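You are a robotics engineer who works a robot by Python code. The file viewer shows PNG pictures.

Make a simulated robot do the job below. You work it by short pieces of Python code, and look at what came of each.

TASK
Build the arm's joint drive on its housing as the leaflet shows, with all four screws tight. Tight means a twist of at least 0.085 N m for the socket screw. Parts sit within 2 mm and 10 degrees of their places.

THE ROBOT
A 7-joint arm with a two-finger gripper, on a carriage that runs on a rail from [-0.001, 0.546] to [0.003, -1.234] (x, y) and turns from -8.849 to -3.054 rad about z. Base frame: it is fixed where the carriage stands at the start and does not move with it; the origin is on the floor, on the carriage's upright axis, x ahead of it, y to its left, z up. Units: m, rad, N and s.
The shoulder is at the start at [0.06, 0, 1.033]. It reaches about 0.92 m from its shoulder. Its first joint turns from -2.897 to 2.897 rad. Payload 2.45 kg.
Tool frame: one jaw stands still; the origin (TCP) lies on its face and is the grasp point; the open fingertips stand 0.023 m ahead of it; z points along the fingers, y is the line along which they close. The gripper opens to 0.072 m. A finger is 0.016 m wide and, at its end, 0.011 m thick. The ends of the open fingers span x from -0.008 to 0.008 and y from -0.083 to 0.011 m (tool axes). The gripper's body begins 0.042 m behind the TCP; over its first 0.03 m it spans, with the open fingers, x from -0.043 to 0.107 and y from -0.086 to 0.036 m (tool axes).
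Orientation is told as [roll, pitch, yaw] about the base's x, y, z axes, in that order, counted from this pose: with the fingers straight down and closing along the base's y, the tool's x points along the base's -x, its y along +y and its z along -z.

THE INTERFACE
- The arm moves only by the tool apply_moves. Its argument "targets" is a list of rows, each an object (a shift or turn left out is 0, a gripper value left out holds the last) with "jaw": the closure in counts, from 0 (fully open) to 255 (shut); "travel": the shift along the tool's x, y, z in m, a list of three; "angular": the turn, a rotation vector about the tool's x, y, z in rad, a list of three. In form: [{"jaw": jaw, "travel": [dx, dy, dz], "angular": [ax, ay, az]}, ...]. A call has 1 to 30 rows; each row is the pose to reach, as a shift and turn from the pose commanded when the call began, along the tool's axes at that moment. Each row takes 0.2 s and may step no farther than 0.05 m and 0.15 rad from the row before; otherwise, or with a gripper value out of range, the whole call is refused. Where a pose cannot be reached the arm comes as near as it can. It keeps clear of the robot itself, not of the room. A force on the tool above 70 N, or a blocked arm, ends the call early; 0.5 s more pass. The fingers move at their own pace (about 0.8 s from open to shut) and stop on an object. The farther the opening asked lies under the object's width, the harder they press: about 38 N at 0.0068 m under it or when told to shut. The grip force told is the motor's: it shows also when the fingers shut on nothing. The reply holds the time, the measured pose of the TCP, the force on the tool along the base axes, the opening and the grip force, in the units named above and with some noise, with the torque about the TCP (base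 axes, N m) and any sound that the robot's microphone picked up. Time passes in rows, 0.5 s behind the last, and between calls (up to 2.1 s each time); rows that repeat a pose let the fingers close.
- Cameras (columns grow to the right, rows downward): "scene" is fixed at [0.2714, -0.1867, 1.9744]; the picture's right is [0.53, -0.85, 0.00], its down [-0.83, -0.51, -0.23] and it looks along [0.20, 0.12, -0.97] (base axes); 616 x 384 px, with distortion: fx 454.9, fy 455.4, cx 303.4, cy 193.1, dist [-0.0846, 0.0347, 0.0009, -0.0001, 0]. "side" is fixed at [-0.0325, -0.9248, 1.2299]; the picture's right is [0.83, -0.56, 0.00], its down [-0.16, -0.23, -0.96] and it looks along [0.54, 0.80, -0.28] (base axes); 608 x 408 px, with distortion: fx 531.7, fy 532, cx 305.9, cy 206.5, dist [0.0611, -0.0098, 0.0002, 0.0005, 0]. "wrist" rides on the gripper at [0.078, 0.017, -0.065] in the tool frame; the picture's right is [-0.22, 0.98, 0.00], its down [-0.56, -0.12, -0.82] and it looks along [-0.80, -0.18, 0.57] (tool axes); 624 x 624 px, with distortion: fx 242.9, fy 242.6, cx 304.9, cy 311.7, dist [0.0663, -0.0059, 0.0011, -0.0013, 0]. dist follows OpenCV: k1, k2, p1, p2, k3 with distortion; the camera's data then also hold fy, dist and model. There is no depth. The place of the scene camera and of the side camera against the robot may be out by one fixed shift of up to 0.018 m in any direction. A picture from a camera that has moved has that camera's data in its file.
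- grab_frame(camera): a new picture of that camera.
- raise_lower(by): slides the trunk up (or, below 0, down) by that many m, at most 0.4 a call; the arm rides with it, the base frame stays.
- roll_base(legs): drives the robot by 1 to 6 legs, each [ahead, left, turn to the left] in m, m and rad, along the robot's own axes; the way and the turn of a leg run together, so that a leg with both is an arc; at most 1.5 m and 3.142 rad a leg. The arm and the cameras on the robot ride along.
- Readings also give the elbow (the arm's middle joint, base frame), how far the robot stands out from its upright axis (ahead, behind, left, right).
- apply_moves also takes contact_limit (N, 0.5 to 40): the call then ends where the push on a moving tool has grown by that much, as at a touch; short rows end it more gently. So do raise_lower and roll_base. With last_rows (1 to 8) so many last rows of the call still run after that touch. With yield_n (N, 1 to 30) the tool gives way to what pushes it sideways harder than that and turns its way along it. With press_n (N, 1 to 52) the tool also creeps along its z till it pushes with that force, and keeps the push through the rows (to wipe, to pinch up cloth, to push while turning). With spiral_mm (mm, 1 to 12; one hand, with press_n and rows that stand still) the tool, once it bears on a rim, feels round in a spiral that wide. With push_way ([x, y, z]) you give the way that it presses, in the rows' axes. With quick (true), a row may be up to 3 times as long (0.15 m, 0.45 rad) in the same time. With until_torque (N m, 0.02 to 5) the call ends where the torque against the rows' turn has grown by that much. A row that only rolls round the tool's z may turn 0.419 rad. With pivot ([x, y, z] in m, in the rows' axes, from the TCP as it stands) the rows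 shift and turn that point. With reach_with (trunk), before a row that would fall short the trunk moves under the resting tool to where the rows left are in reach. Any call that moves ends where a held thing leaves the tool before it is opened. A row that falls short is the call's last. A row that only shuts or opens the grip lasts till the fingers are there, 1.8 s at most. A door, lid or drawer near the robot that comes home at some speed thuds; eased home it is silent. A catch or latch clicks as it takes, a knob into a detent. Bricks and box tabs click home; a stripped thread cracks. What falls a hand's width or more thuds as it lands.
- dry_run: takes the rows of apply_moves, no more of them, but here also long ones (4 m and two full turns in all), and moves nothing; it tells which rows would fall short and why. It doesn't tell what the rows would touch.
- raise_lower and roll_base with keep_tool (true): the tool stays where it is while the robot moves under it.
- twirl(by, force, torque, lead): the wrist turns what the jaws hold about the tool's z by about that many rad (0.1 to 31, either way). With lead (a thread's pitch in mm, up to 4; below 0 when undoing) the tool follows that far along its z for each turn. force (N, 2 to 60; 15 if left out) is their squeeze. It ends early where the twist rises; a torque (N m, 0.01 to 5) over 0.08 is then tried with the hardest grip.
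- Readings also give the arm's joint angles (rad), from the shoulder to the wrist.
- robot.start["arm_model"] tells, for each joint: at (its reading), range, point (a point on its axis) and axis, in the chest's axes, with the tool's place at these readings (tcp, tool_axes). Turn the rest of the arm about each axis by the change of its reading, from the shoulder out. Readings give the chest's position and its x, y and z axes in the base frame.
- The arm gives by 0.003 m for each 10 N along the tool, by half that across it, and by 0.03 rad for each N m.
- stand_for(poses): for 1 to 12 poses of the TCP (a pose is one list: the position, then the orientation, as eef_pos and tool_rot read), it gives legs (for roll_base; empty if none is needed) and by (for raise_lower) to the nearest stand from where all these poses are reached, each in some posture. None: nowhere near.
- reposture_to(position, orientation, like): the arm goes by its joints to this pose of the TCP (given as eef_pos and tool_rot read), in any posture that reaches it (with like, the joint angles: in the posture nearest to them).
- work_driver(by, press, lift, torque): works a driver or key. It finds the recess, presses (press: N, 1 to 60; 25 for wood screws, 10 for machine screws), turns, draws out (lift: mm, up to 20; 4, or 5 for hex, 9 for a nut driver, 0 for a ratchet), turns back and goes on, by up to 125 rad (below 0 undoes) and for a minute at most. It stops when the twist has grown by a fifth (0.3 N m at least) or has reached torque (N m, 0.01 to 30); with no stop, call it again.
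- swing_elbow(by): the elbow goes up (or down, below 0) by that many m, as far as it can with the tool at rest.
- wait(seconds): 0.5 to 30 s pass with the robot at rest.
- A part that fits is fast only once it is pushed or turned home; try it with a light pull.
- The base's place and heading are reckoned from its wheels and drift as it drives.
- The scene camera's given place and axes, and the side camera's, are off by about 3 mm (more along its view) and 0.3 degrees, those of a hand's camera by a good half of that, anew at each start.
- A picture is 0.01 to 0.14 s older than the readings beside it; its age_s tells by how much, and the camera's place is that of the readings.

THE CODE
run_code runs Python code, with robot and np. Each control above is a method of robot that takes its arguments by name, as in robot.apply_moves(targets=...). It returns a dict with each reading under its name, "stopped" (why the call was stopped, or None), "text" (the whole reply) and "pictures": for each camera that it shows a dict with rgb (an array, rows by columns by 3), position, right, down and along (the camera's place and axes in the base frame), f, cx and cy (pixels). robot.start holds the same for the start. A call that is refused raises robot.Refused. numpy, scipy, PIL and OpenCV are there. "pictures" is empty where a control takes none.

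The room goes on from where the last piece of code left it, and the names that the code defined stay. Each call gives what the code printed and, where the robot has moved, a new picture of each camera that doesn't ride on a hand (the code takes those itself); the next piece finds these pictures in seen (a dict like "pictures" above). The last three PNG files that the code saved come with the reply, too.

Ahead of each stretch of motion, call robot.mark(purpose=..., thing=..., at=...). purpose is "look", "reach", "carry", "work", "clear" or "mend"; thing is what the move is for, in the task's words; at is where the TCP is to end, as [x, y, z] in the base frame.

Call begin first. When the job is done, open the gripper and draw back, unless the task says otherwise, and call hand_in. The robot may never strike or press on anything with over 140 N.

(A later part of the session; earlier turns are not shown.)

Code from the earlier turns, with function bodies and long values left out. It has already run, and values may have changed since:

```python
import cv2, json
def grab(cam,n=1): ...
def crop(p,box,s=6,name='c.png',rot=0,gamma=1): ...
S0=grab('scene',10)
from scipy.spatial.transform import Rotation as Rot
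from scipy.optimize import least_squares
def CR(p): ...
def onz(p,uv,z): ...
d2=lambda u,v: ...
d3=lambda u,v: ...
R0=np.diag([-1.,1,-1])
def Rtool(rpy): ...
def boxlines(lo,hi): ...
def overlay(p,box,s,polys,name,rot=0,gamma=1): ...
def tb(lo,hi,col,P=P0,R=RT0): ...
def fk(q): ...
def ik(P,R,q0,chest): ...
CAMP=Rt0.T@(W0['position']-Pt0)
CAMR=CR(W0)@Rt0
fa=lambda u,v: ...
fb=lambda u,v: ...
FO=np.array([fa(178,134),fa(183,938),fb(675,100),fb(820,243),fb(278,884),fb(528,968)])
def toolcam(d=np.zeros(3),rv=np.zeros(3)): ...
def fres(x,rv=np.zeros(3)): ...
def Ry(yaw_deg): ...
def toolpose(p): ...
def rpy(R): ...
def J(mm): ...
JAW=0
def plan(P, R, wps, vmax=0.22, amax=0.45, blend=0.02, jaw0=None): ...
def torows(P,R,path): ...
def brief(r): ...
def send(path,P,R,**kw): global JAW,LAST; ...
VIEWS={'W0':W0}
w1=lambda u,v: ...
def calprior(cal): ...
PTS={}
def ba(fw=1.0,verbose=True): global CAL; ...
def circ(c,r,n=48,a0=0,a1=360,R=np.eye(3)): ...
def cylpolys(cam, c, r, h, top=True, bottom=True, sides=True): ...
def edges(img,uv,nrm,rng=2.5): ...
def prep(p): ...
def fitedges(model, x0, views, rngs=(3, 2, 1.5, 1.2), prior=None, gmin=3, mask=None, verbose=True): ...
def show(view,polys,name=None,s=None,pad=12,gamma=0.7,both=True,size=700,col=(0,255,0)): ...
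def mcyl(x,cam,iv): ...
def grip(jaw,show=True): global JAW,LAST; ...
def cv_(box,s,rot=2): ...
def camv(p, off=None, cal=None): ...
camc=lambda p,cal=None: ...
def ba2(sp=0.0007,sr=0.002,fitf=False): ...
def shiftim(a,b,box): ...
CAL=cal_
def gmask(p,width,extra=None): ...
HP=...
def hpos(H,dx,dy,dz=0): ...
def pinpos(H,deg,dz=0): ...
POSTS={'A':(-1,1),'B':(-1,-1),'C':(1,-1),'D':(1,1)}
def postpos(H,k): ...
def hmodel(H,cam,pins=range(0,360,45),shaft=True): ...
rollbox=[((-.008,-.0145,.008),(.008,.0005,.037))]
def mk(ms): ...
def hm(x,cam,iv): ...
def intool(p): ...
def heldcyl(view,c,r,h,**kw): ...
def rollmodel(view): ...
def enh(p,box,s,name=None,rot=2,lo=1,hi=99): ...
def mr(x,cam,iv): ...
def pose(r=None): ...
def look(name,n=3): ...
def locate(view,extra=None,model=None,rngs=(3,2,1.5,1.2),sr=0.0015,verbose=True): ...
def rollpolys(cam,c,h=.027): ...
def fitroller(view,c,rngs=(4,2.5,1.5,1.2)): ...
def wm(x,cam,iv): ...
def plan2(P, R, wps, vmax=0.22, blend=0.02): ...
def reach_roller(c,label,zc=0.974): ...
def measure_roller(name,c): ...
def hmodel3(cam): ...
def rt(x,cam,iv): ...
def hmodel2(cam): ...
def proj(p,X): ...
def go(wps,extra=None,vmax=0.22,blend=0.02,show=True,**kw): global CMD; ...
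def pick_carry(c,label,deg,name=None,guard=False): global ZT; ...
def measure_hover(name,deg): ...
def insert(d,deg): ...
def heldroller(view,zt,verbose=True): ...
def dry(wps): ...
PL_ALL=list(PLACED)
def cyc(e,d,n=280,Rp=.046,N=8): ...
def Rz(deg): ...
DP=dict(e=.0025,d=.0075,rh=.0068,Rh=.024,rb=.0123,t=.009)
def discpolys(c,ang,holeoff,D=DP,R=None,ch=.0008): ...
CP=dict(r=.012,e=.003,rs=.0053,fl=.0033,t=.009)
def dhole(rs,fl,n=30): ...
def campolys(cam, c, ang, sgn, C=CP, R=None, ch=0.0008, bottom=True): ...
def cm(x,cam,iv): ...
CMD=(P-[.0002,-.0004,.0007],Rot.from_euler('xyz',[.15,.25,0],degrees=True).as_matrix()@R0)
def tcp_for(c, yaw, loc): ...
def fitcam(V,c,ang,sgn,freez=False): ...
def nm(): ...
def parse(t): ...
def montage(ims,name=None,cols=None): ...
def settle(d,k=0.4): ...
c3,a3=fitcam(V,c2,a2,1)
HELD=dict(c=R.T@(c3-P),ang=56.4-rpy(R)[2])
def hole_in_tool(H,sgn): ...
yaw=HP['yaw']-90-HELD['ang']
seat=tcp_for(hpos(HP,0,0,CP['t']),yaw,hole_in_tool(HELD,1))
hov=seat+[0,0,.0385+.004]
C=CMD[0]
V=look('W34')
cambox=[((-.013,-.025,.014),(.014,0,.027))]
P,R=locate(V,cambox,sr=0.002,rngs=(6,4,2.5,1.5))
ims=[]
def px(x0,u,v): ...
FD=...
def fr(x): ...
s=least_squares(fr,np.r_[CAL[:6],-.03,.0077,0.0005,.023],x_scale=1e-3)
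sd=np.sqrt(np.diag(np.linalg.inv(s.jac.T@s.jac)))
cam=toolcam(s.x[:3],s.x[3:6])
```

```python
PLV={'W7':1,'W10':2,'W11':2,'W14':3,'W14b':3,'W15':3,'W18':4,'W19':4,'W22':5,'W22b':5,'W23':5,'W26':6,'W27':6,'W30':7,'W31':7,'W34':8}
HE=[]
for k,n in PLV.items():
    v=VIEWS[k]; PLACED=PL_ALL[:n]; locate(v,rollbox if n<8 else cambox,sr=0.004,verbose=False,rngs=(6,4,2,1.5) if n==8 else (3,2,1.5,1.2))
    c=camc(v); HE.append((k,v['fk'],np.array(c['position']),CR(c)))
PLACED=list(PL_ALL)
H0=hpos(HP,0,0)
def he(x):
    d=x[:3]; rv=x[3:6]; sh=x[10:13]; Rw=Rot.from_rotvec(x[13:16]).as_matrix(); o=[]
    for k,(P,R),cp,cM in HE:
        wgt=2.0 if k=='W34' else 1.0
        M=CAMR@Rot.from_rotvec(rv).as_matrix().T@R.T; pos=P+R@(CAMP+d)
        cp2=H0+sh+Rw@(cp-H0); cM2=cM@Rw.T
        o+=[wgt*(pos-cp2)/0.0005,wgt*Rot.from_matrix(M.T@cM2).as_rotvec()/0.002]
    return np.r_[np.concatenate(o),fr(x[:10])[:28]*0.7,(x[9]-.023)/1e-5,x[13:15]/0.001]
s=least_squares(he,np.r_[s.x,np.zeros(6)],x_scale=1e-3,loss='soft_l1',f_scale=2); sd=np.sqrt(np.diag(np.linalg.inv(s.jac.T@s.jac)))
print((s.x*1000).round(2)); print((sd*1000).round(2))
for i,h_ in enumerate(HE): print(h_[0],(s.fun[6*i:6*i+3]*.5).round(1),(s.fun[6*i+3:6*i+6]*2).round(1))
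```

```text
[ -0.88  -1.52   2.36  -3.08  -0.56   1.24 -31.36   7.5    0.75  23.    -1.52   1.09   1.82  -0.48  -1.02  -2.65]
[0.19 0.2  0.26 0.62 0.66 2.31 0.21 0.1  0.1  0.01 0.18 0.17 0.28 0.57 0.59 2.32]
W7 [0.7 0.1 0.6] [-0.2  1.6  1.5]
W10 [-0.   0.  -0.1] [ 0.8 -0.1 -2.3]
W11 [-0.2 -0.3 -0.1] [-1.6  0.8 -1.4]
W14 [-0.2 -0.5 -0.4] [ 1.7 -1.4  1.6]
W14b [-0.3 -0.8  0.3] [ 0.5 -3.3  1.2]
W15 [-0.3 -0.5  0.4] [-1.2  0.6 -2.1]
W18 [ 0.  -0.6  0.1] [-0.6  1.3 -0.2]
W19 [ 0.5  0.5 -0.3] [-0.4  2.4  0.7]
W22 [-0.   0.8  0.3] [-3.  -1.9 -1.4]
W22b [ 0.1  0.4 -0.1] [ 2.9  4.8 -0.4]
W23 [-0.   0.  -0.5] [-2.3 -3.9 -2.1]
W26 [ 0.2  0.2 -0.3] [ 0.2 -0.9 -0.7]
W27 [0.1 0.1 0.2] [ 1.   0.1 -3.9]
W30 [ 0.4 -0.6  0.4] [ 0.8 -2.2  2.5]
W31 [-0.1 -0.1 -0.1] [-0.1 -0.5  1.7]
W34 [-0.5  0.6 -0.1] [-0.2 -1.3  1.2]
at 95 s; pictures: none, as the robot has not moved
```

```python
dW=s.x[10:13].copy(); CAL[:6]=s.x[:6]; CAL[6:9]+=dW
HP['cx']+=dW[0]; HP['cy']+=dW[1]; HP['z']+=dW[2]; HP['yaw']+=np.degrees(s.x[15])*0.5; TZ=HP['z']-0.060
for k in PTS: PTS[k]=PTS[k]+dW
print(HP['cx'],HP['cy'],HP['z'],HP['yaw'])
def gmask(p,width,extra=None):
    cam=toolcam(CAL[:3],CAL[3:6]); m=np.zeros((624,624),np.uint8)
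    bx=[((-.008,0,-.05),(.008,.0135,.0232)),((-.0085,0,-.05),(.0085,.0175,.003)),((-.008,-width-.0135,-.05),(.008,-width,.0232)),((-.0085,-width-.0175,-.05),(.0085,-width,.003))]
    for lo,hi in bx+(extra or []):
        c=np.array([[x,y,z] for x in (lo[0],hi[0]) for y in (lo[1],hi[1]) for z in (lo[2],hi[2])]); cv2.fillConvexPoly(m,cv2.convexHull(np.round(proj(cam,c)).astype(np.int32)),1)
    cv2.fillConvexPoly(m,np.array([[0,430],[40,412],[380,377],[420,390],[460,560],[470,624],[0,624]],np.int32),1)
    return cv2.dilate(m,np.ones((4,4),np.uint8))
def shaftpolys(cam,z0=0.0,z1=.036): return cylpolys(cam,hpos(HP,0,0,z1),.005,z1-z0,top=False)
def held_cam(V,zt,ang0,sgn,c0):
    P,R=intool(V); m=gmask(V,V['width']); Ru=R@R0.T; y0=rpy(R)[2]
    f=lambda x,cam,iv:campolys(cam,P+R@np.r_[x[:2],zt],x[2],sgn,R=Ru)
    x=fitedges(f,np.r_[c0[:2],ang0],[V],mask=mk([m]),rngs=(3,2,1.5,1.2)); H=dict(c=np.r_[x[:2],zt],ang=x[2])
    hole=P+R@(hole_in_tool(H,sgn)+[0,0,CP['t']]); return H,hole,y0+x[2],f(x,camc(V),0)
V=VIEWS['W34']; P,R=locate(V,cambox,sr=0.001)
for zt in (.0135,.0140,.0145):
    H,hole,ang,pl=held_cam(V,zt,20.5,1,[0.002,-.0115]); print(H,ang,'to go',hpos(HP,0,0)-hole)
H,hole,ang,pl=held_cam(V,.0140,20.5,1,[0.002,-.0115])
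Dn=grab('side',6); cs=camc(Dn)
montage([show(V,pl+shaftpolys(camc(V)),size=600),show(Dn,cylpolys(cs,P+R@H['c'],.012,CP['t'])+shaftpolys(cs)+[circ(postpos(HP,'B'),.007)],size=600)])
```

```text
0.5409257448599912 -0.1934936886042628 0.9002485372241515 0.17680939878249713
fit [ 0.0002 -0.0003  0.0001  0.0009  0.0005  0.0009] n 356 med px 0.3
fit [ 0.0025 -0.0113 17.601 ] n 57 med px 0.16
{'c': array([ 0.0025, -0.0113,  0.0135]), 'ang': np.float64(17.600959861594685)} -92.52465147992126 to go [-0.003  -0.001  -0.0419]
fit [ 0.0021 -0.0115 17.9831] n 57 med px 0.18
{'c': array([ 0.0021, -0.0115,  0.014 ]), 'ang': np.float64(17.983123563221255)} -92.1424877782947 to go [-0.0028 -0.0006 -0.0414]
fit [ 0.0017 -0.0116 18.1867] n 56 med px 0.23
{'c': array([ 0.0017, -0.0116,  0.0145]), 'ang': np.float64(18.18668651057161)} -91.93892483094433 to go [-0.0025 -0.0002 -0.0409]
fit [ 0.0021 -0.0115 17.9831] n 57 med px 0.18
at 95 s; pictures: p006.png
```

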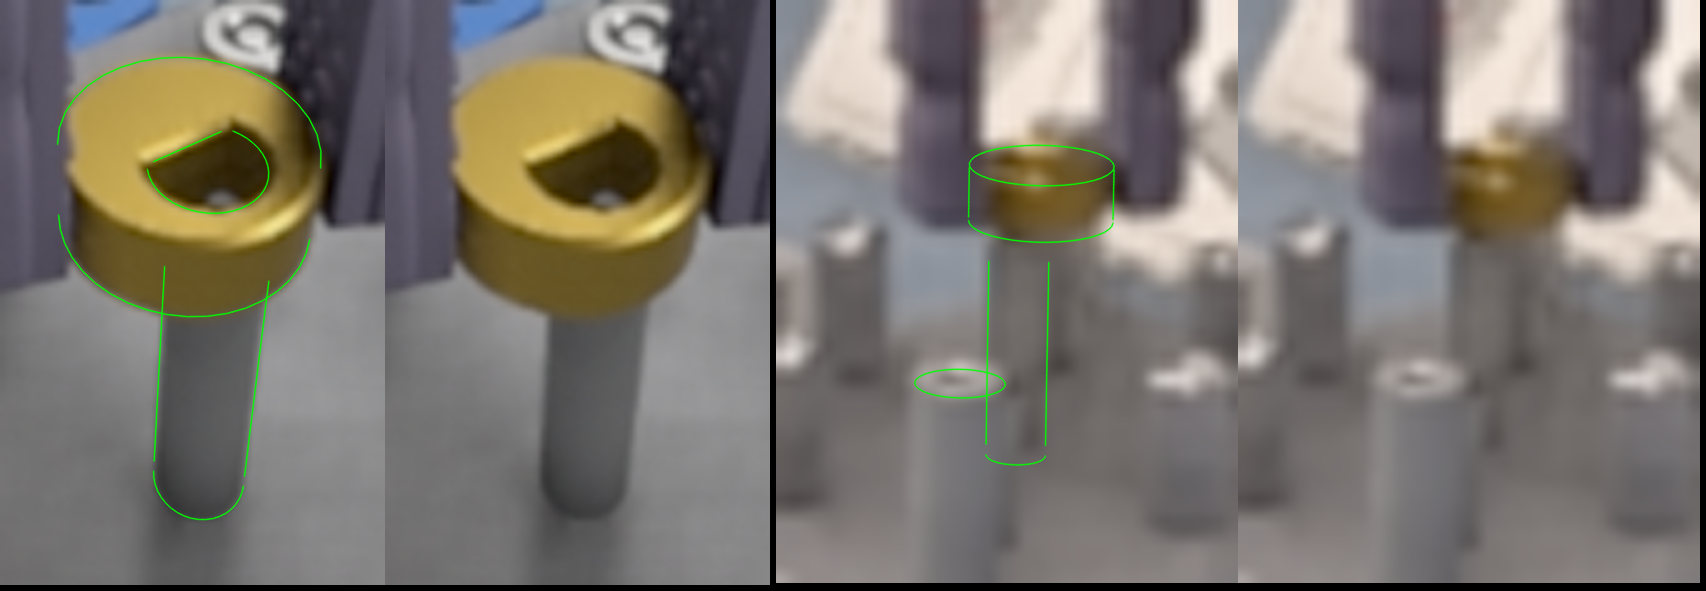

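```python
def place(d,dyaw=0,pivot=None,gap=.003,limit=7,extra_down=.0004,k=0.5,v=0.025):
    # d: shift of the pivot (base), turn about the pivot; lines up in the first part of the way down
    C,Rc=CMD; P,R=pose(); d=settle(d,k); piv=P if pivot is None else np.array(pivot)
    l=np.array([d[0],d[1],0])+(Rz(dyaw)@(P-piv)-(P-piv)); Rn=Rz(dyaw)@Rc
    wps=[{'p':C+l+[0,0,-gap*.3],'R':Rn,'v':.012,'b':.0004},{'p':C+l+[0,0,-min(gap+.003,-d[2]*.7)],'v':.010,'b':.0004},{'p':C+l+[0,0,d[2]-extra_down],'v':v}]
    r=go(wps,contact_limit=limit); print('went down mm',round((P[2]-pose()[0][2])*1000,1),'of',round(-d[2]*1000,1)); return r
r=place([-.0028,-.0006,-.0414],1.0,hole)
V=look('W35'); montage([crop(V,(130,60,480,380),3,None,rot=2,gamma=.8)])
```

```text
12 rows t=98.1 F=[2.2, -2.6, 0.6] T=[-0.02, -0.02, 0.01] w=0.0224 gf=36.7 stop=None | at [ 0.5508 -0.2011  0.9252] [   0.32    0.   -109.14] err mm [-0.26  1.31  0.65]
went down mm 40.0 of 41.4
at 98 s; pictures: scene, side, p007.png
```

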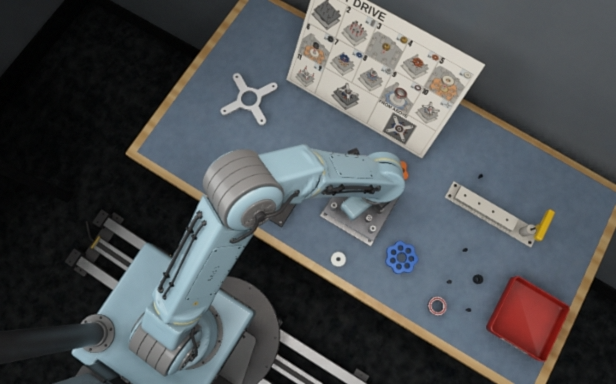

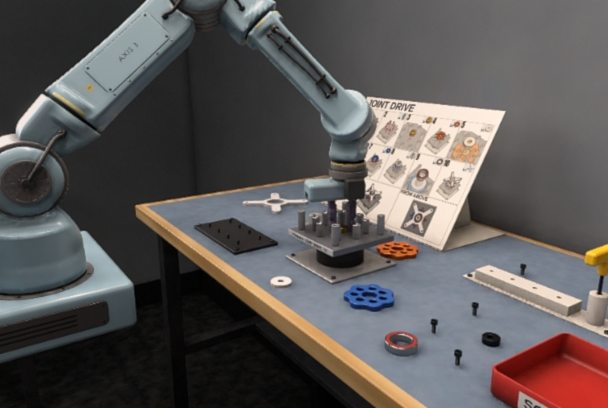

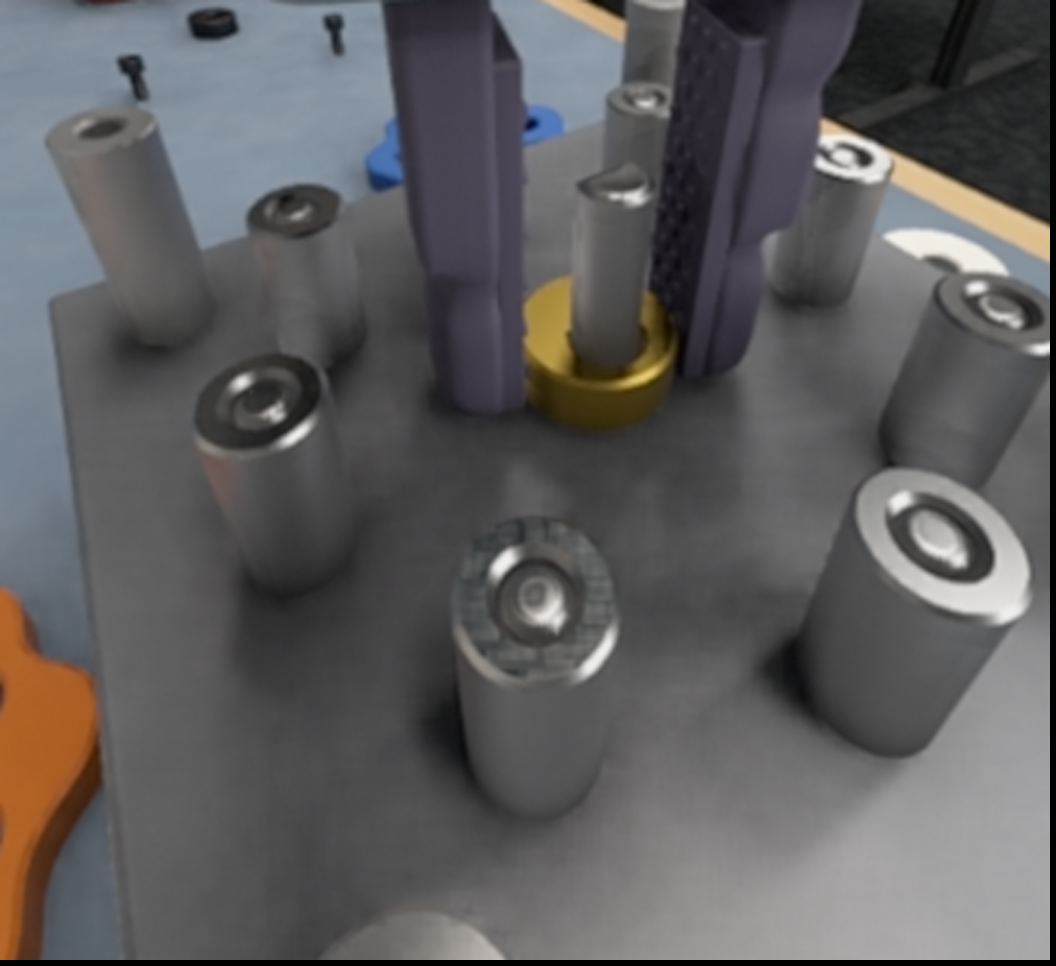

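```python
DP.update(e=.003,d=.0075,rh=.0068,Rh=.0235,rb=.0125)
def housemask(cam):
    m=np.zeros((624,624),np.uint8); h=.0705
    c=[hpos(HP,a*h,b*h,z) for a in(-1,1) for b in(-1,1) for z in(0.0005,-.011)]
    def fill(pts):
        pts=np.array(pts); ok=((pts-cam['position'])@CR(cam)[2])>0.01
        if ok.sum()>2: cv2.fillConvexPoly(m,cv2.convexHull(np.round(proj(cam,pts[ok])).astype(np.int32)),1)
    # the plate in strips, so that the lens's bending does not matter
    g=np.linspace(-h,h,9)
    for i in range(8):
        for j in range(8): fill([hpos(HP,a,b,z) for a in g[i:i+2] for b in g[j:j+2] for z in(0.0005,-.011)])
    for k in POSTS: fill(np.r_[circ(postpos(HP,k),.0075,12),circ(postpos(HP,k)-[0,0,.037],.0075,12)])
    for dd in range(0,360,45): fill(np.r_[circ(pinpos(HP,dd,.027),.0075,12),circ(pinpos(HP,dd),.0075,12)])
    return m
vs=[VIEWS[k] for k in ('W34','W12','W13','W16','W17')]
ms=[gmask(v,v['width'])|housemask(camc(v)) for v in vs]
def om(x,cam,iv):
    D=dict(DP); D.update(d=x[4],Rh=x[5]); return discpolys(x[:3]+(x[3+3*iv:6+3*iv] if iv else 0),x[3],180/7,D=D)
x=fitedges(om,[0.6625,-0.2200,0.850,77.1,.0075,.0235]+[0]*12,vs,mask=mk(ms),rngs=(8,5,3,2,1.5),prior=lambda y:y[6:]/0.0004)
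xo=x.copy()
montage([show(v,om(x,0,i),both=False,size=600) for i,v in enumerate(vs[:4])]+[show(S0,om(x,0,0),size=500)],cols=3)
```

```text
fit [ 0.6642 -0.2211  0.8467 75.7473  0.0068  0.0239 -0.0011 -0.      0.0028 -0.0018  0.0001  0.0016 -0.0007  0.      0.0026 -0.     -0.0031  0.0016] n 1337 med px 0.25
at 98 s; pictures: p008.png
```

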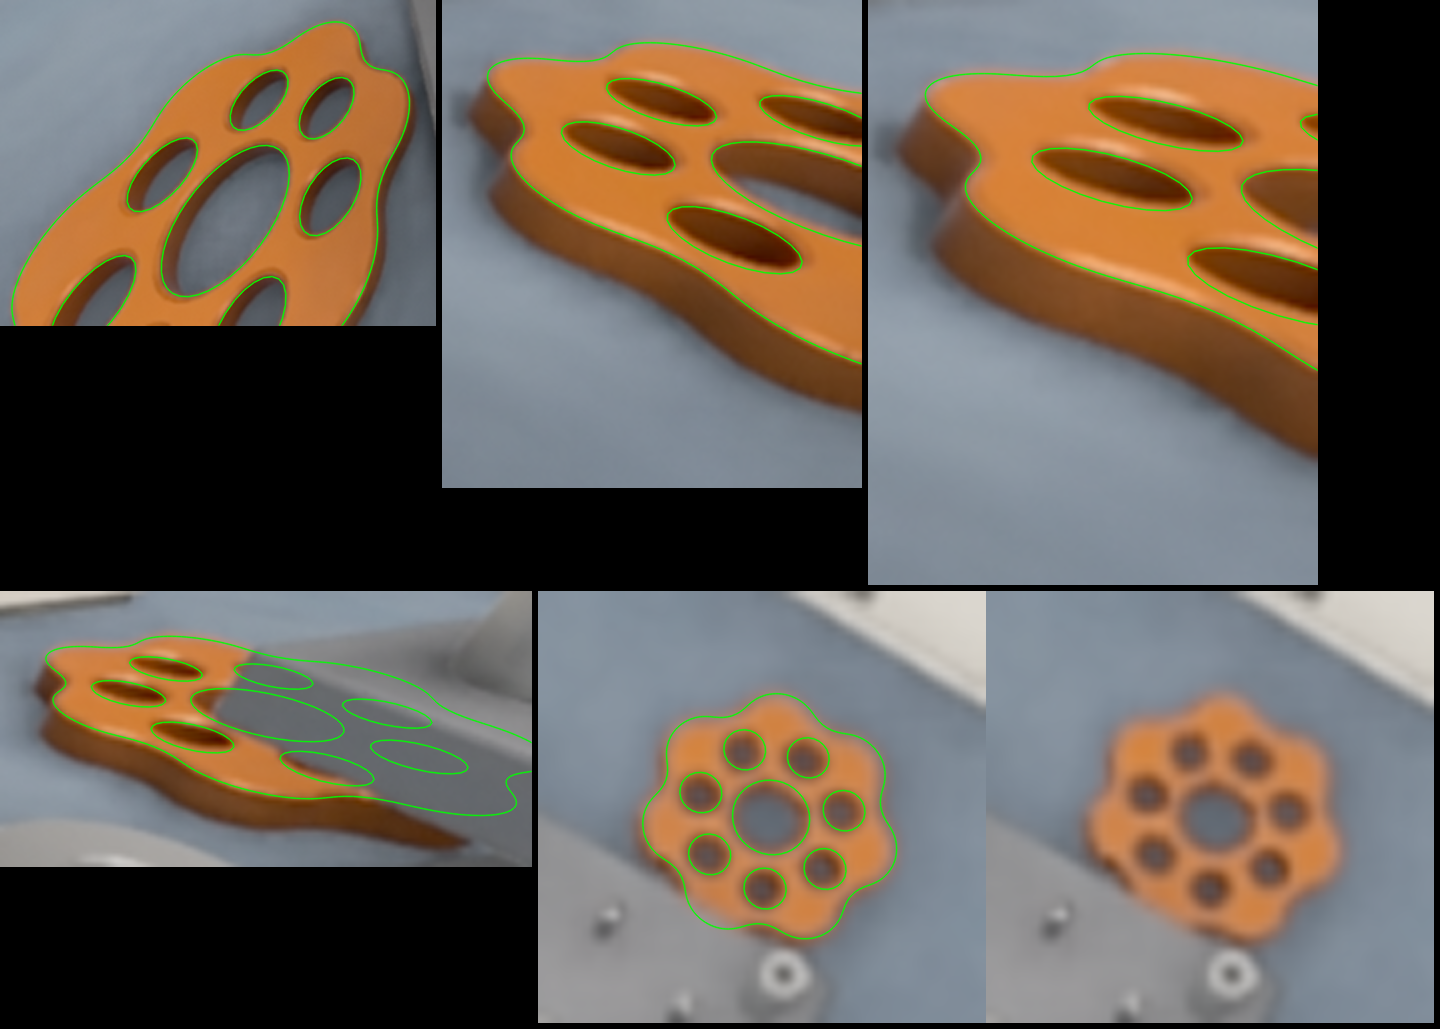

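```python
C2=cyc(.003,.0074,2800)[:,:2]*1000
print([(x0,round(2*C2[C2[:,0]>=x0][:,1].max(),1)) for x0 in (8,10,12,14,16,18,20,22,24,26,28,30)])
s_=C2[(C2[:,0]>12)]; print('widest at',s_[np.argmax(s_[:,1])])
def handpts(w):
    bx=[((-.008,0,.003),(.008,.0125,.023)),((-.008,0,-.042),(.008,.016,.003)),((-.008,-w-.0125,.003),(.008,-w,.023)),((-.008,-w-.016,-.042),(.008,-w,.003)),((-.043,-.076,-.075),(.03,.036,-.042)),((.068,-.002,-.09),(.107,.036,-.056))]
    P=[];L=[]
    for i,(lo,hi) in enumerate(bx):
        g=[np.linspace(lo[a],hi[a],max(2,int((hi[a]-lo[a])/0.002)+1)) for a in range(3)]; G=np.stack(np.meshgrid(*g),-1).reshape(-1,3)
        G=G[(np.isclose(G,lo)|np.isclose(G,hi)).any(1)]; P.append(G); L+=[['fix','fix','mov','mov','body','cam'][i]]*len(G)
    return np.concatenate(P),np.array(L)
def dcyl(X,c,r,z0,z1):
    a=np.linalg.norm(X[:,:2]-np.array(c)[:2],axis=1)-r; b=np.maximum(X[:,2]-z1,z0-X[:,2]); return np.hypot(np.maximum(a,0),np.maximum(b,0))+np.minimum(np.maximum(a,b),0)
def dbox(X,lo,hi):
    q=np.maximum(np.array(lo)-X,X-np.array(hi)); return np.linalg.norm(np.maximum(q,0),axis=1)+np.minimum(q.max(1),0)
EXTRA={}
def clearance(P,R,w,top=4):
    G,Lb=handpts(w); X=P+G@R.T; c=hpos(HP,0,0); o={}
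    o['plate']=dbox(X,c+[-.0705,-.0705,-.011],c+[.0705,.0705,0]); o['foot']=dbox(X,c+[-.075,-.075,-.06],c+[.075,.075,-.056])
    for k in POSTS: o['post'+k]=dcyl(X,postpos(HP,k),.007,c[2],c[2]+.037)
    for dd in range(0,360,45): o['roller%d'%dd]=dcyl(X,pinpos(HP,dd),.007,c[2],c[2]+.027)
    o['shaft']=dcyl(X,c,.005,c[2],c[2]+.039)
    n=np.array([-0.871,0,0.492]); lf=(X-[0.736,0,0.843])@n; o['leaflet']=np.hypot(lf,np.maximum(0,np.maximum(-0.27-X[:,1],X[:,1]-0.153)))*np.where(lf<0,np.where((X[:,1]>-0.27)&(X[:,1]<.153),-1,1),1)
    for k,f in EXTRA.items(): o[k]=f(X)
    res=sorted((v.min(),k,Lb[np.argmin(v)]) for k,v in o.items())
    return [(k,str(l),round(float(d_)*1000,1)) for d_,k,l in res[:top]]
orange=np.array([0.6625,-0.2203,0.8497]); oyaw=75.8-180
for off in (.0195,.031):
    g=tcp_for(orange,oyaw,[-off,-.036,.0152]); print(g,clearance(g,Ry(oyaw),.072))
seatO=hpos(HP,0,-.003,.0095); g2=tcp_for(seatO,-90+HP['yaw'],[-.0195,-.0353,.0152]); print(g2,clearance(g2,Ry(-90+HP['yaw']),.0705,6),clearance(g2,Ry(-90+HP['yaw']),.072,6))
dry([(g+[0,0,.11],Ry(oyaw)),(g,Ry(oyaw)),(g+[0,0,.11],Ry(oyaw)),(g2+[0,0,.05],Ry(-90)),(g2,Ry(-90))]);
```

```text
[(8, np.float64(70.7)), (10, np.float64(70.7)), (12, np.float64(70.7)), (14, np.float64(70.7)), (16, np.float64(70.7)), (18, np.float64(70.7)), (20, np.float64(70.3)), (22, np.float64(69.3)), (24, np.float64(67.6)), (26, np.float64(64.9)), (28, np.float64(60.8)), (30, np.float64(53.8))]
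widest at [17.9488 35.3568]
[ 0.7022 -0.2102  0.8649] [('foot', 'mov', 2.4), ('plate', 'mov', 3.5), ('leaflet', 'cam', 14.5), ('postC', 'body', 20.6)]
[ 0.705  -0.1991  0.8649] [('foot', 'mov', 5.2), ('plate', 'mov', 6.3), ('leaflet', 'cam', 12.1), ('roller0', 'mov', 24.9)]
[ 0.5762 -0.1769  0.9249] [('roller135', 'mov', 1.4), ('roller45', 'fix', 1.5), ('roller0', 'fix', 1.5), ('roller180', 'mov', 1.5), ('plate', 'fix', 1.7), ('postD', 'fix', 20.5)] [('roller45', 'fix', 1.5), ('roller0', 'fix', 1.5), ('roller180', 'mov', 1.5), ('plate', 'fix', 1.7), ('roller135', 'mov', 2.0), ('postA', 'mov', 20.5)]
every row is in reach
at 98 s; pictures: scene, side
```

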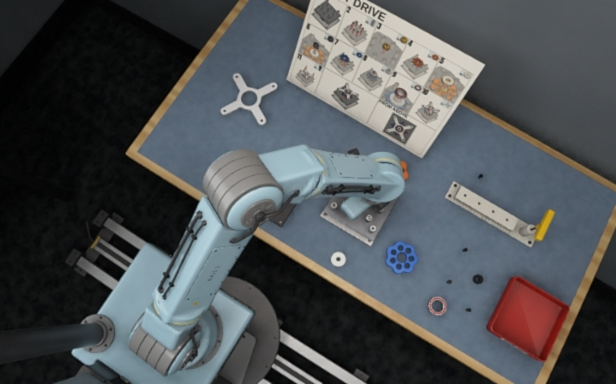

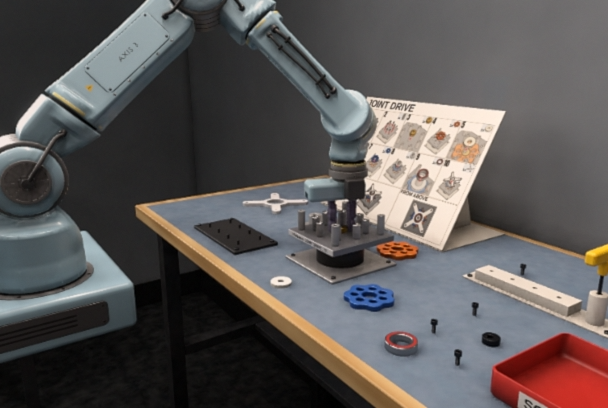

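```python
r=go({'p':CMD[0]+[0.0003,-0.0003,-.0013],'v':.01},contact_limit=5)
def release(thing,open_mm,side=.0012):
    P=CMD[0]; robot.mark(purpose='clear',thing=thing,at=(P+[0,0,.05]).round(4).tolist()); grip(J(open_mm),show=False)
    return P+CMD[1][:,1]*side
def hover_disc(c,yaw,sgn): return tcp_for(c,yaw,[sgn*.033,-.036,.028])
h=hover_disc(orange,oyaw,-1)
P1=release('brass cam',32)
robot.mark(purpose='reach',thing='orange disc',at=tcp_for(orange,oyaw,[-.0195,-.036,.0152]).round(4).tolist())
r=go([{'p':P1+[0,0,.003],'v':.04,'b':.001},{'p':[P1[0],P1[1],.98],'b':.01},{'p':[h[0],h[1],.98],'R':Ry(oyaw),'b':.02,'jaw':0},{'p':h+[0,0,.04],'b':.003},{'p':h,'v':.06}],extra=[0])
V=look('W36')
def fitdisc(V,c,ang,holeoff,freez=False,house=True,rngs=(6,4,2.5,1.5),D=None,verbose=True):
    m=gmask(V,V['width'])|(housemask(camc(V)) if house else 0)
    f=lambda x,cam,iv:discpolys(x[:3],x[3],holeoff,D=D or DP)
    x=fitedges(f,np.r_[c,ang],[V],mask=mk([m]),rngs=rngs,prior=lambda y:(y[2]-c[2])/(1 if freez else 1e-6),verbose=verbose); return x[:3],x[3]
P,R=pose()
for fz in (True,False):
    co,ao=fitdisc(V,orange,75.8,180/7,fz); print(R.T@(co-P),ao-rpy(R)[2]-180)
montage([show(V,discpolys(co,ao,180/7),both=False,size=1100,pad=30),crop(V,(0,0,624,400),1,None,rot=2,gamma=.8)])
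```

```text
1 rows t=98.8 F=[-0.8, -0.2, 1.9] T=[0.02, 0.05, 0.0] w=0.0224 gf=37.1 stop=None | at [ 0.5509 -0.2018  0.924 ] [   0.1     0.01 -109.11] err mm [-0.44  0.92  0.69]
14 rows t=102.3 F=[0.7, -0.2, 0.0] T=[0.0, 0.01, -0.02] w=0.0715 gf=0.1 stop=None | at [ 0.7051 -0.1974  0.8786] [   0.23    0.08 -104.29] err mm [-0.42 -0.22  0.88]
fit [ 0.6613 -0.2212  0.8485 75.6918] n 392 med px 0.31
[-0.034  -0.0366  0.0299] -0.02251668329827794
fit [ 0.6628 -0.2196  0.8497 76.0159] n 391 med px 0.33
[-0.032  -0.0356  0.0287] 0.3015670575043714
at 102 s; pictures: scene, side, p009.png
```

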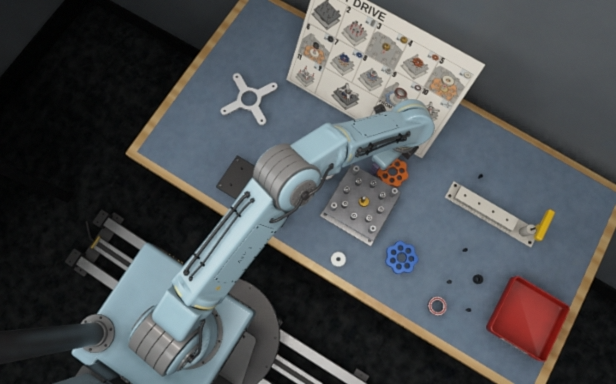

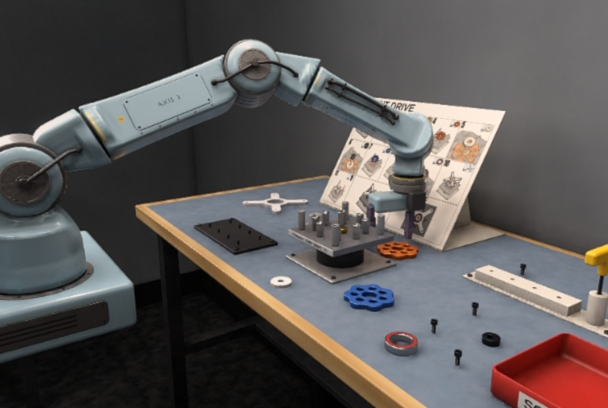

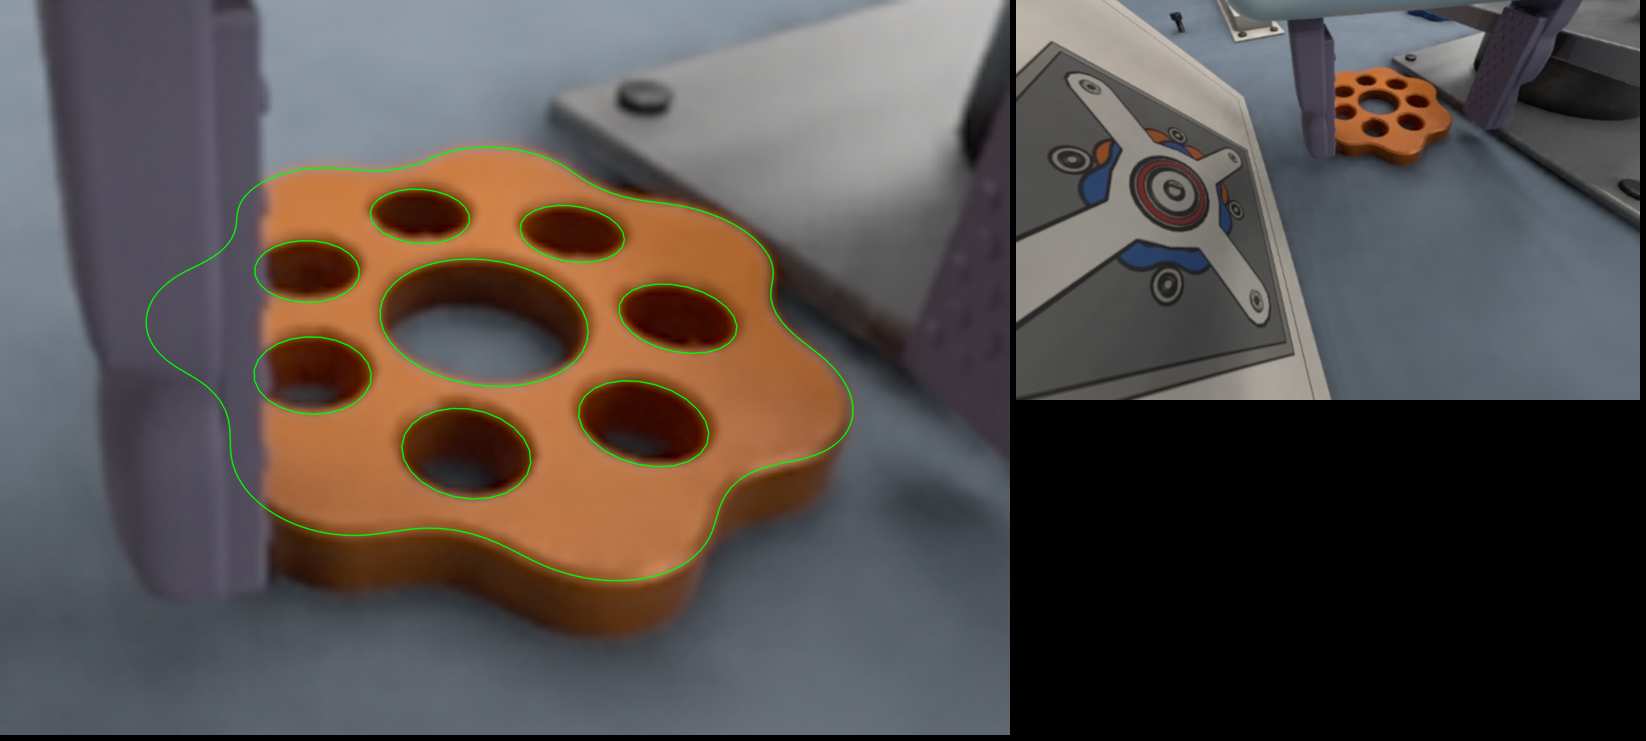

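```python
P,R=pose(); C=CMD[0]; tx=Ry(oyaw)[:,0]; ty=Ry(oyaw)[:,1]
e=(P-C); e[2]=0
base=C+0.5*e-0.0001*ty
r=go([{'p':base-tx*.0015+[0,0,-.0142],'v':.025,'b':.003},{'p':base-tx*.0135+[0,0,-.0142],'v':.02}],extra=[0],contact_limit=5)
V=look('W37'); P,R=pose()
def discpolys2(c,ang,holeoff,cam,t,D=DP,R=None):
    # top outline, holes, and the foot of the wall that faces the camera
    Rm=Rz(ang) if R is None else R@Rz(ang); b=cyc(D['e'],D['d']+.0003); b[:,2]=-t+.0003; B=np.array(c)+b@Rm.T
    return discpolys(c,ang,holeoff,D,R),B
for fz in (True,False):
    co,ao=fitdisc(V,co,ao,180/7,fz); print(R.T@(co-P),ao-rpy(R)[2]-180)
pl,B=discpolys2(co,ao,180/7,None,.009)
montage([show(V,pl+[B],both=False,size=1400,pad=30)])
```

```text
7 rows t=103.9 F=[0.8, 0.2, 0.2] T=[-0.02, -0.04, 0.01] w=0.0715 gf=0.1 stop=None | at [ 0.7011 -0.2107  0.8647] [   0.28    0.03 -104.2 ] err mm [-0.8  -0.41  1.21]
fit [ 0.6626 -0.2199  0.8505 75.4474] n 383 med px 0.29
[-0.0183 -0.0351  0.0141] -0.35092809224022403
fit [ 0.6626 -0.2199  0.8505 75.4491] n 382 med px 0.28
[-0.0183 -0.0351  0.0141] -0.3491999763316187
at 104 s; pictures: scene, side, p010.png
```

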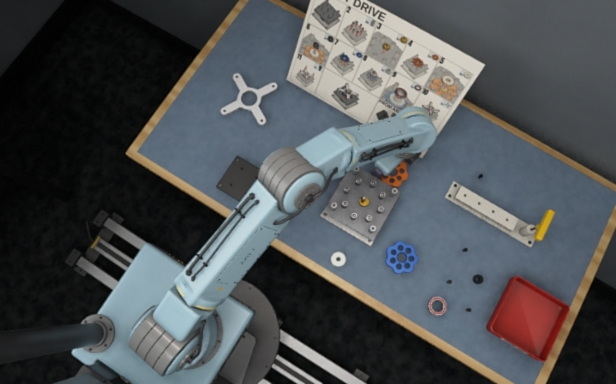

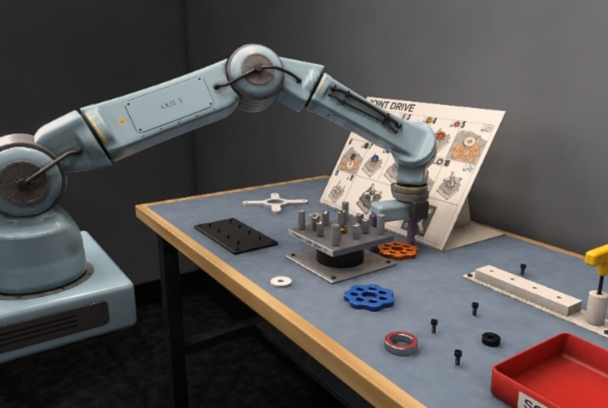

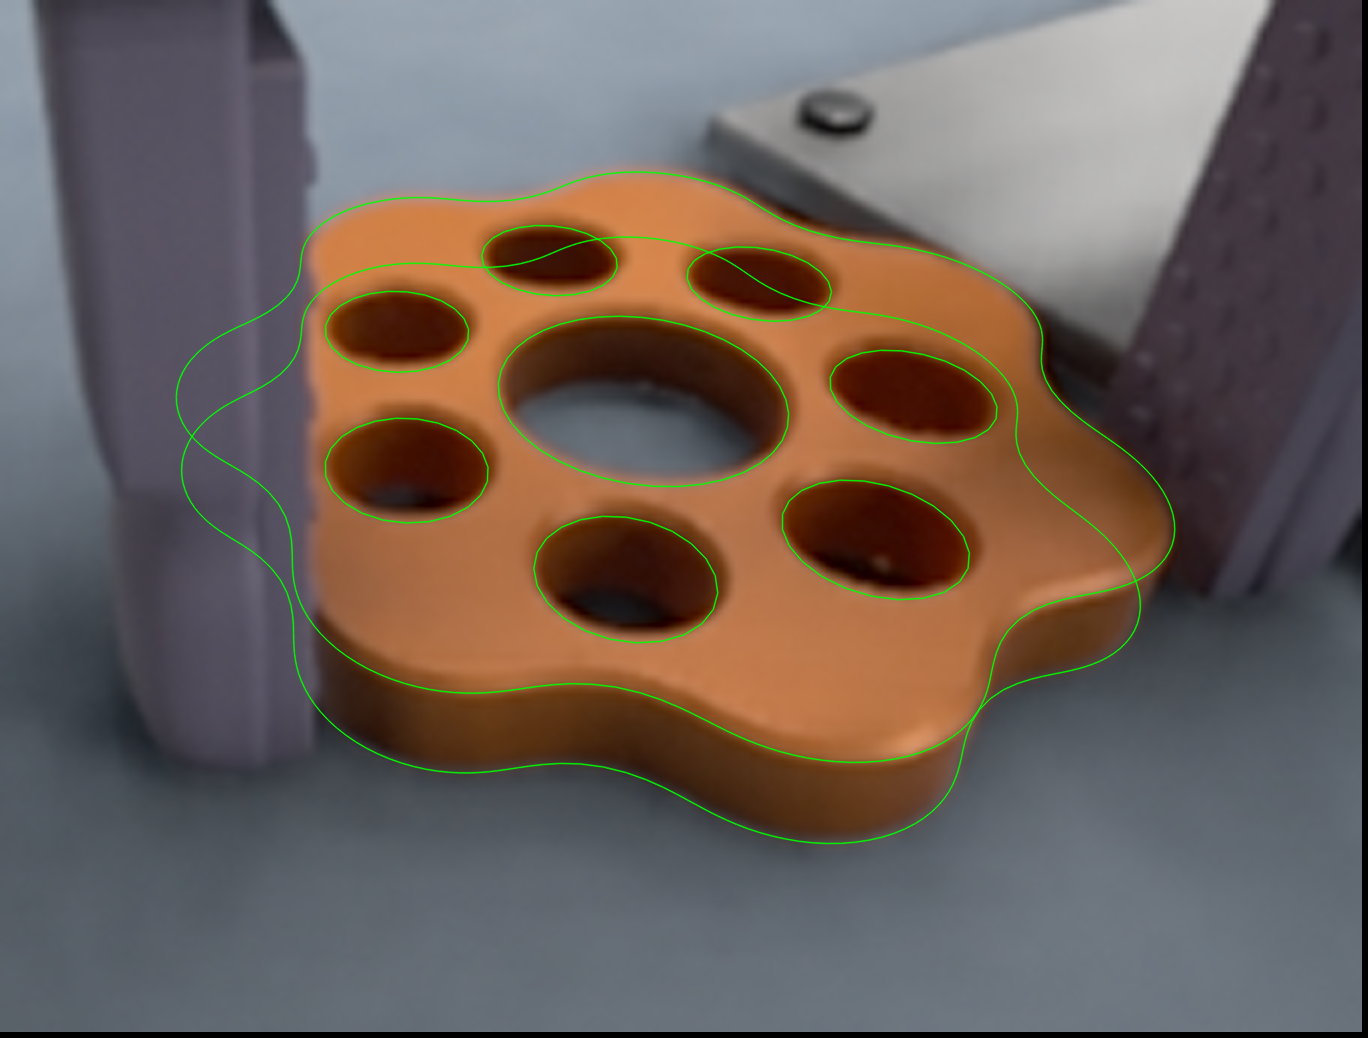

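```python
grip(J(63))
V=look('W38'); P,R=pose()
for zz in (.8490,.8495,.850,.8505):
    c_,a_=fitdisc(V,np.r_[co[:2],zz],ao,180/7,False,verbose=False); print(zz,R.T@(c_-P),a_-rpy(R)[2]-180)
c_,a_=fitdisc(V,co,ao,180/7,True); print(R.T@(c_-P),a_-rpy(R)[2]-180)
pl,B=discpolys2(c_,a_,180/7,None,.009)
montage([show(V,pl,both=False,size=1200,pad=30)])
```

```text
grip t=104.7 F=[-0.5, 0.1, 0.2] T=[-0.01, 0.01, 0.0] w=0.0688 gf=30.5 stop=None
0.849 [-0.0198 -0.0353  0.015 ] 0.039163164966794284
0.8495 [-0.0188 -0.0346  0.0145] -0.3444645404416633
0.85 [-0.0183 -0.0342  0.014 ] -0.3945802056090315
0.8505 [-0.0179 -0.0338  0.0135] -0.3550124501318237
fit [ 0.6627 -0.2203  0.8498 75.3458] n 373 med px 0.28
[-0.0185 -0.0343  0.0142] -0.4074758499715756
at 105 s; pictures: scene, side, p011.png
```

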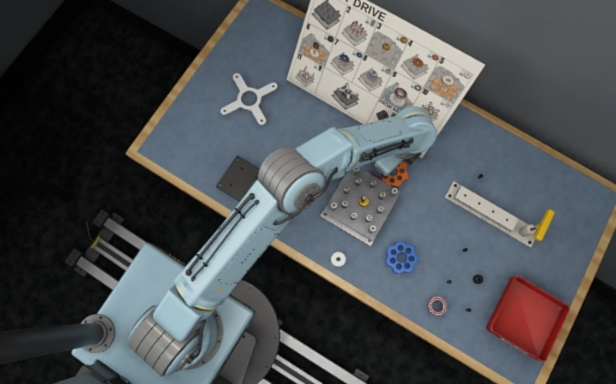

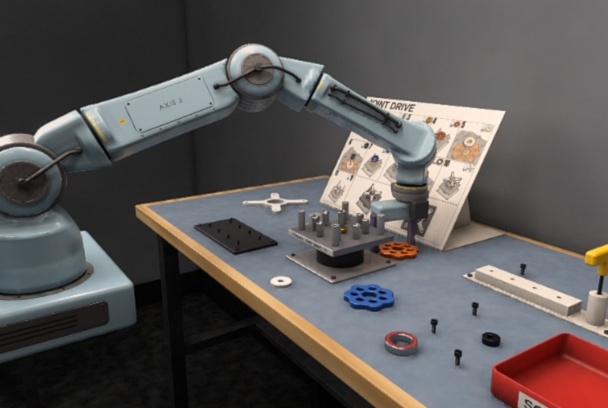

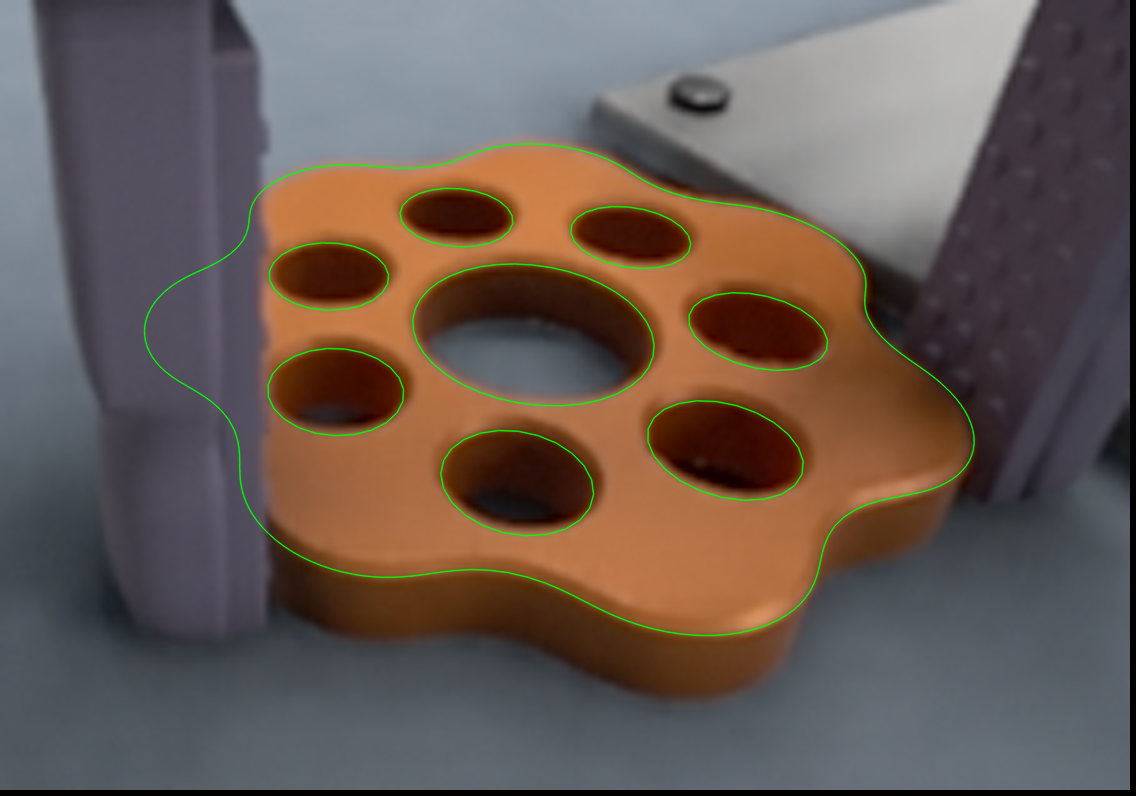

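```python
HD=dict(c=np.array([-.0188,-.0346,.0145]),ang=180-0.35)
yaw=HP['yaw']+90-HD['ang']; print(yaw)
seat=tcp_for(hpos(HP,0,-.003,.009),yaw,HD['c']); hov=seat+[0,0,.027+.004]
robot.mark(purpose='carry',thing='orange disc',at=seat.round(4).tolist())
C=CMD[0]
r=go([{'p':C+[.001,.001,.01],'v':.05,'b':.003},{'p':[C[0]+.002,C[1]+.002,.985],'b':.02},{'p':[hov[0],hov[1],.985],'R':Ry(yaw),'b':.012},{'p':hov,'v':.04}],extra=[JAW],vmax=.17)
V=look('W39')
def discmask(H):
    return [((H['c'][0]-.036,H['c'][1]-.03,H['c'][2]),(H['c'][0]+.036,H['c'][1]+.03,H['c'][2]+.009)),((H['c'][0]-.03,H['c'][1]-.042,H['c'][2]),(H['c'][0]+.03,H['c'][1]+.042,H['c'][2]+.009)),((H['c'][0]-.042,H['c'][1]-.018,H['c'][2]),(H['c'][0]+.042,H['c'][1]+.018,H['c'][2]+.009))]
def held_disc(V,H,holeoff,tilt=True):
    P,R=intool(V); m=gmask(V,V['width']); Ru=R@R0.T
    f=lambda x,cam,iv:discpolys(P+R@np.r_[x[:2],H['c'][2]],x[2],holeoff,R=Ru@Rot.from_rotvec([x[3],x[4],0]).as_matrix())
    x=fitedges(f,np.r_[H['c'][:2],H['ang'],0,0],[V],mask=mk([m]),rngs=(3,2,1.5,1.2),prior=lambda y:y[3:]/(0.02 if tilt else 1e-6))
    return dict(c=np.r_[x[:2],H['c'][2]],ang=x[2]),P+R@np.r_[x[:2],H['c'][2]],x[2]+rpy(R)[2],f(x,0,0)
P,R=locate(V,discmask(HD),sr=0.001)
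held_disc(VIEWS['W38'],HD,180/7); held_disc(V,HD,180/7)
H2,cw,aw,pl=held_disc(V,HD,180/7,False); print('to go',hpos(HP,0,-.003,.009)-cw,HP['yaw']+90-aw)
montage([overlay(camc(V),(40,40,500,400),4,[(p,(0,255,0)) for p in hmodel2(camc(V))]+[(p,(255,255,0)) for p in pl],None,rot=2,gamma=.8)])
```

```text
-89.47319060121751
15 rows t=107.8 F=[-0.2, 0.4, -1.0] T=[0.02, -0.04, 0.0] w=0.0688 gf=30.2 stop=None | at [ 0.5757 -0.1779  0.9568] [ -0.08   0.11 -89.62] err mm [ 0.34 -0.5   2.03]
fit [ 0.0002  0.0003 -0.0004 -0.0003  0.0011  0.0035] n 281 med px 0.29
fit [ -0.0188  -0.0346 179.6771  -0.0056  -0.006 ] n 358 med px 0.23
fit [ -0.0188  -0.0345 179.8785  -0.0018  -0.0035] n 356 med px 0.23
fit [ -0.0188  -0.0346 179.8732  -0.      -0.    ] n 355 med px 0.29
to go [-0.0005  0.0002 -0.0326] -0.2799715862385881
at 108 s; pictures: scene, side, p012.png
```

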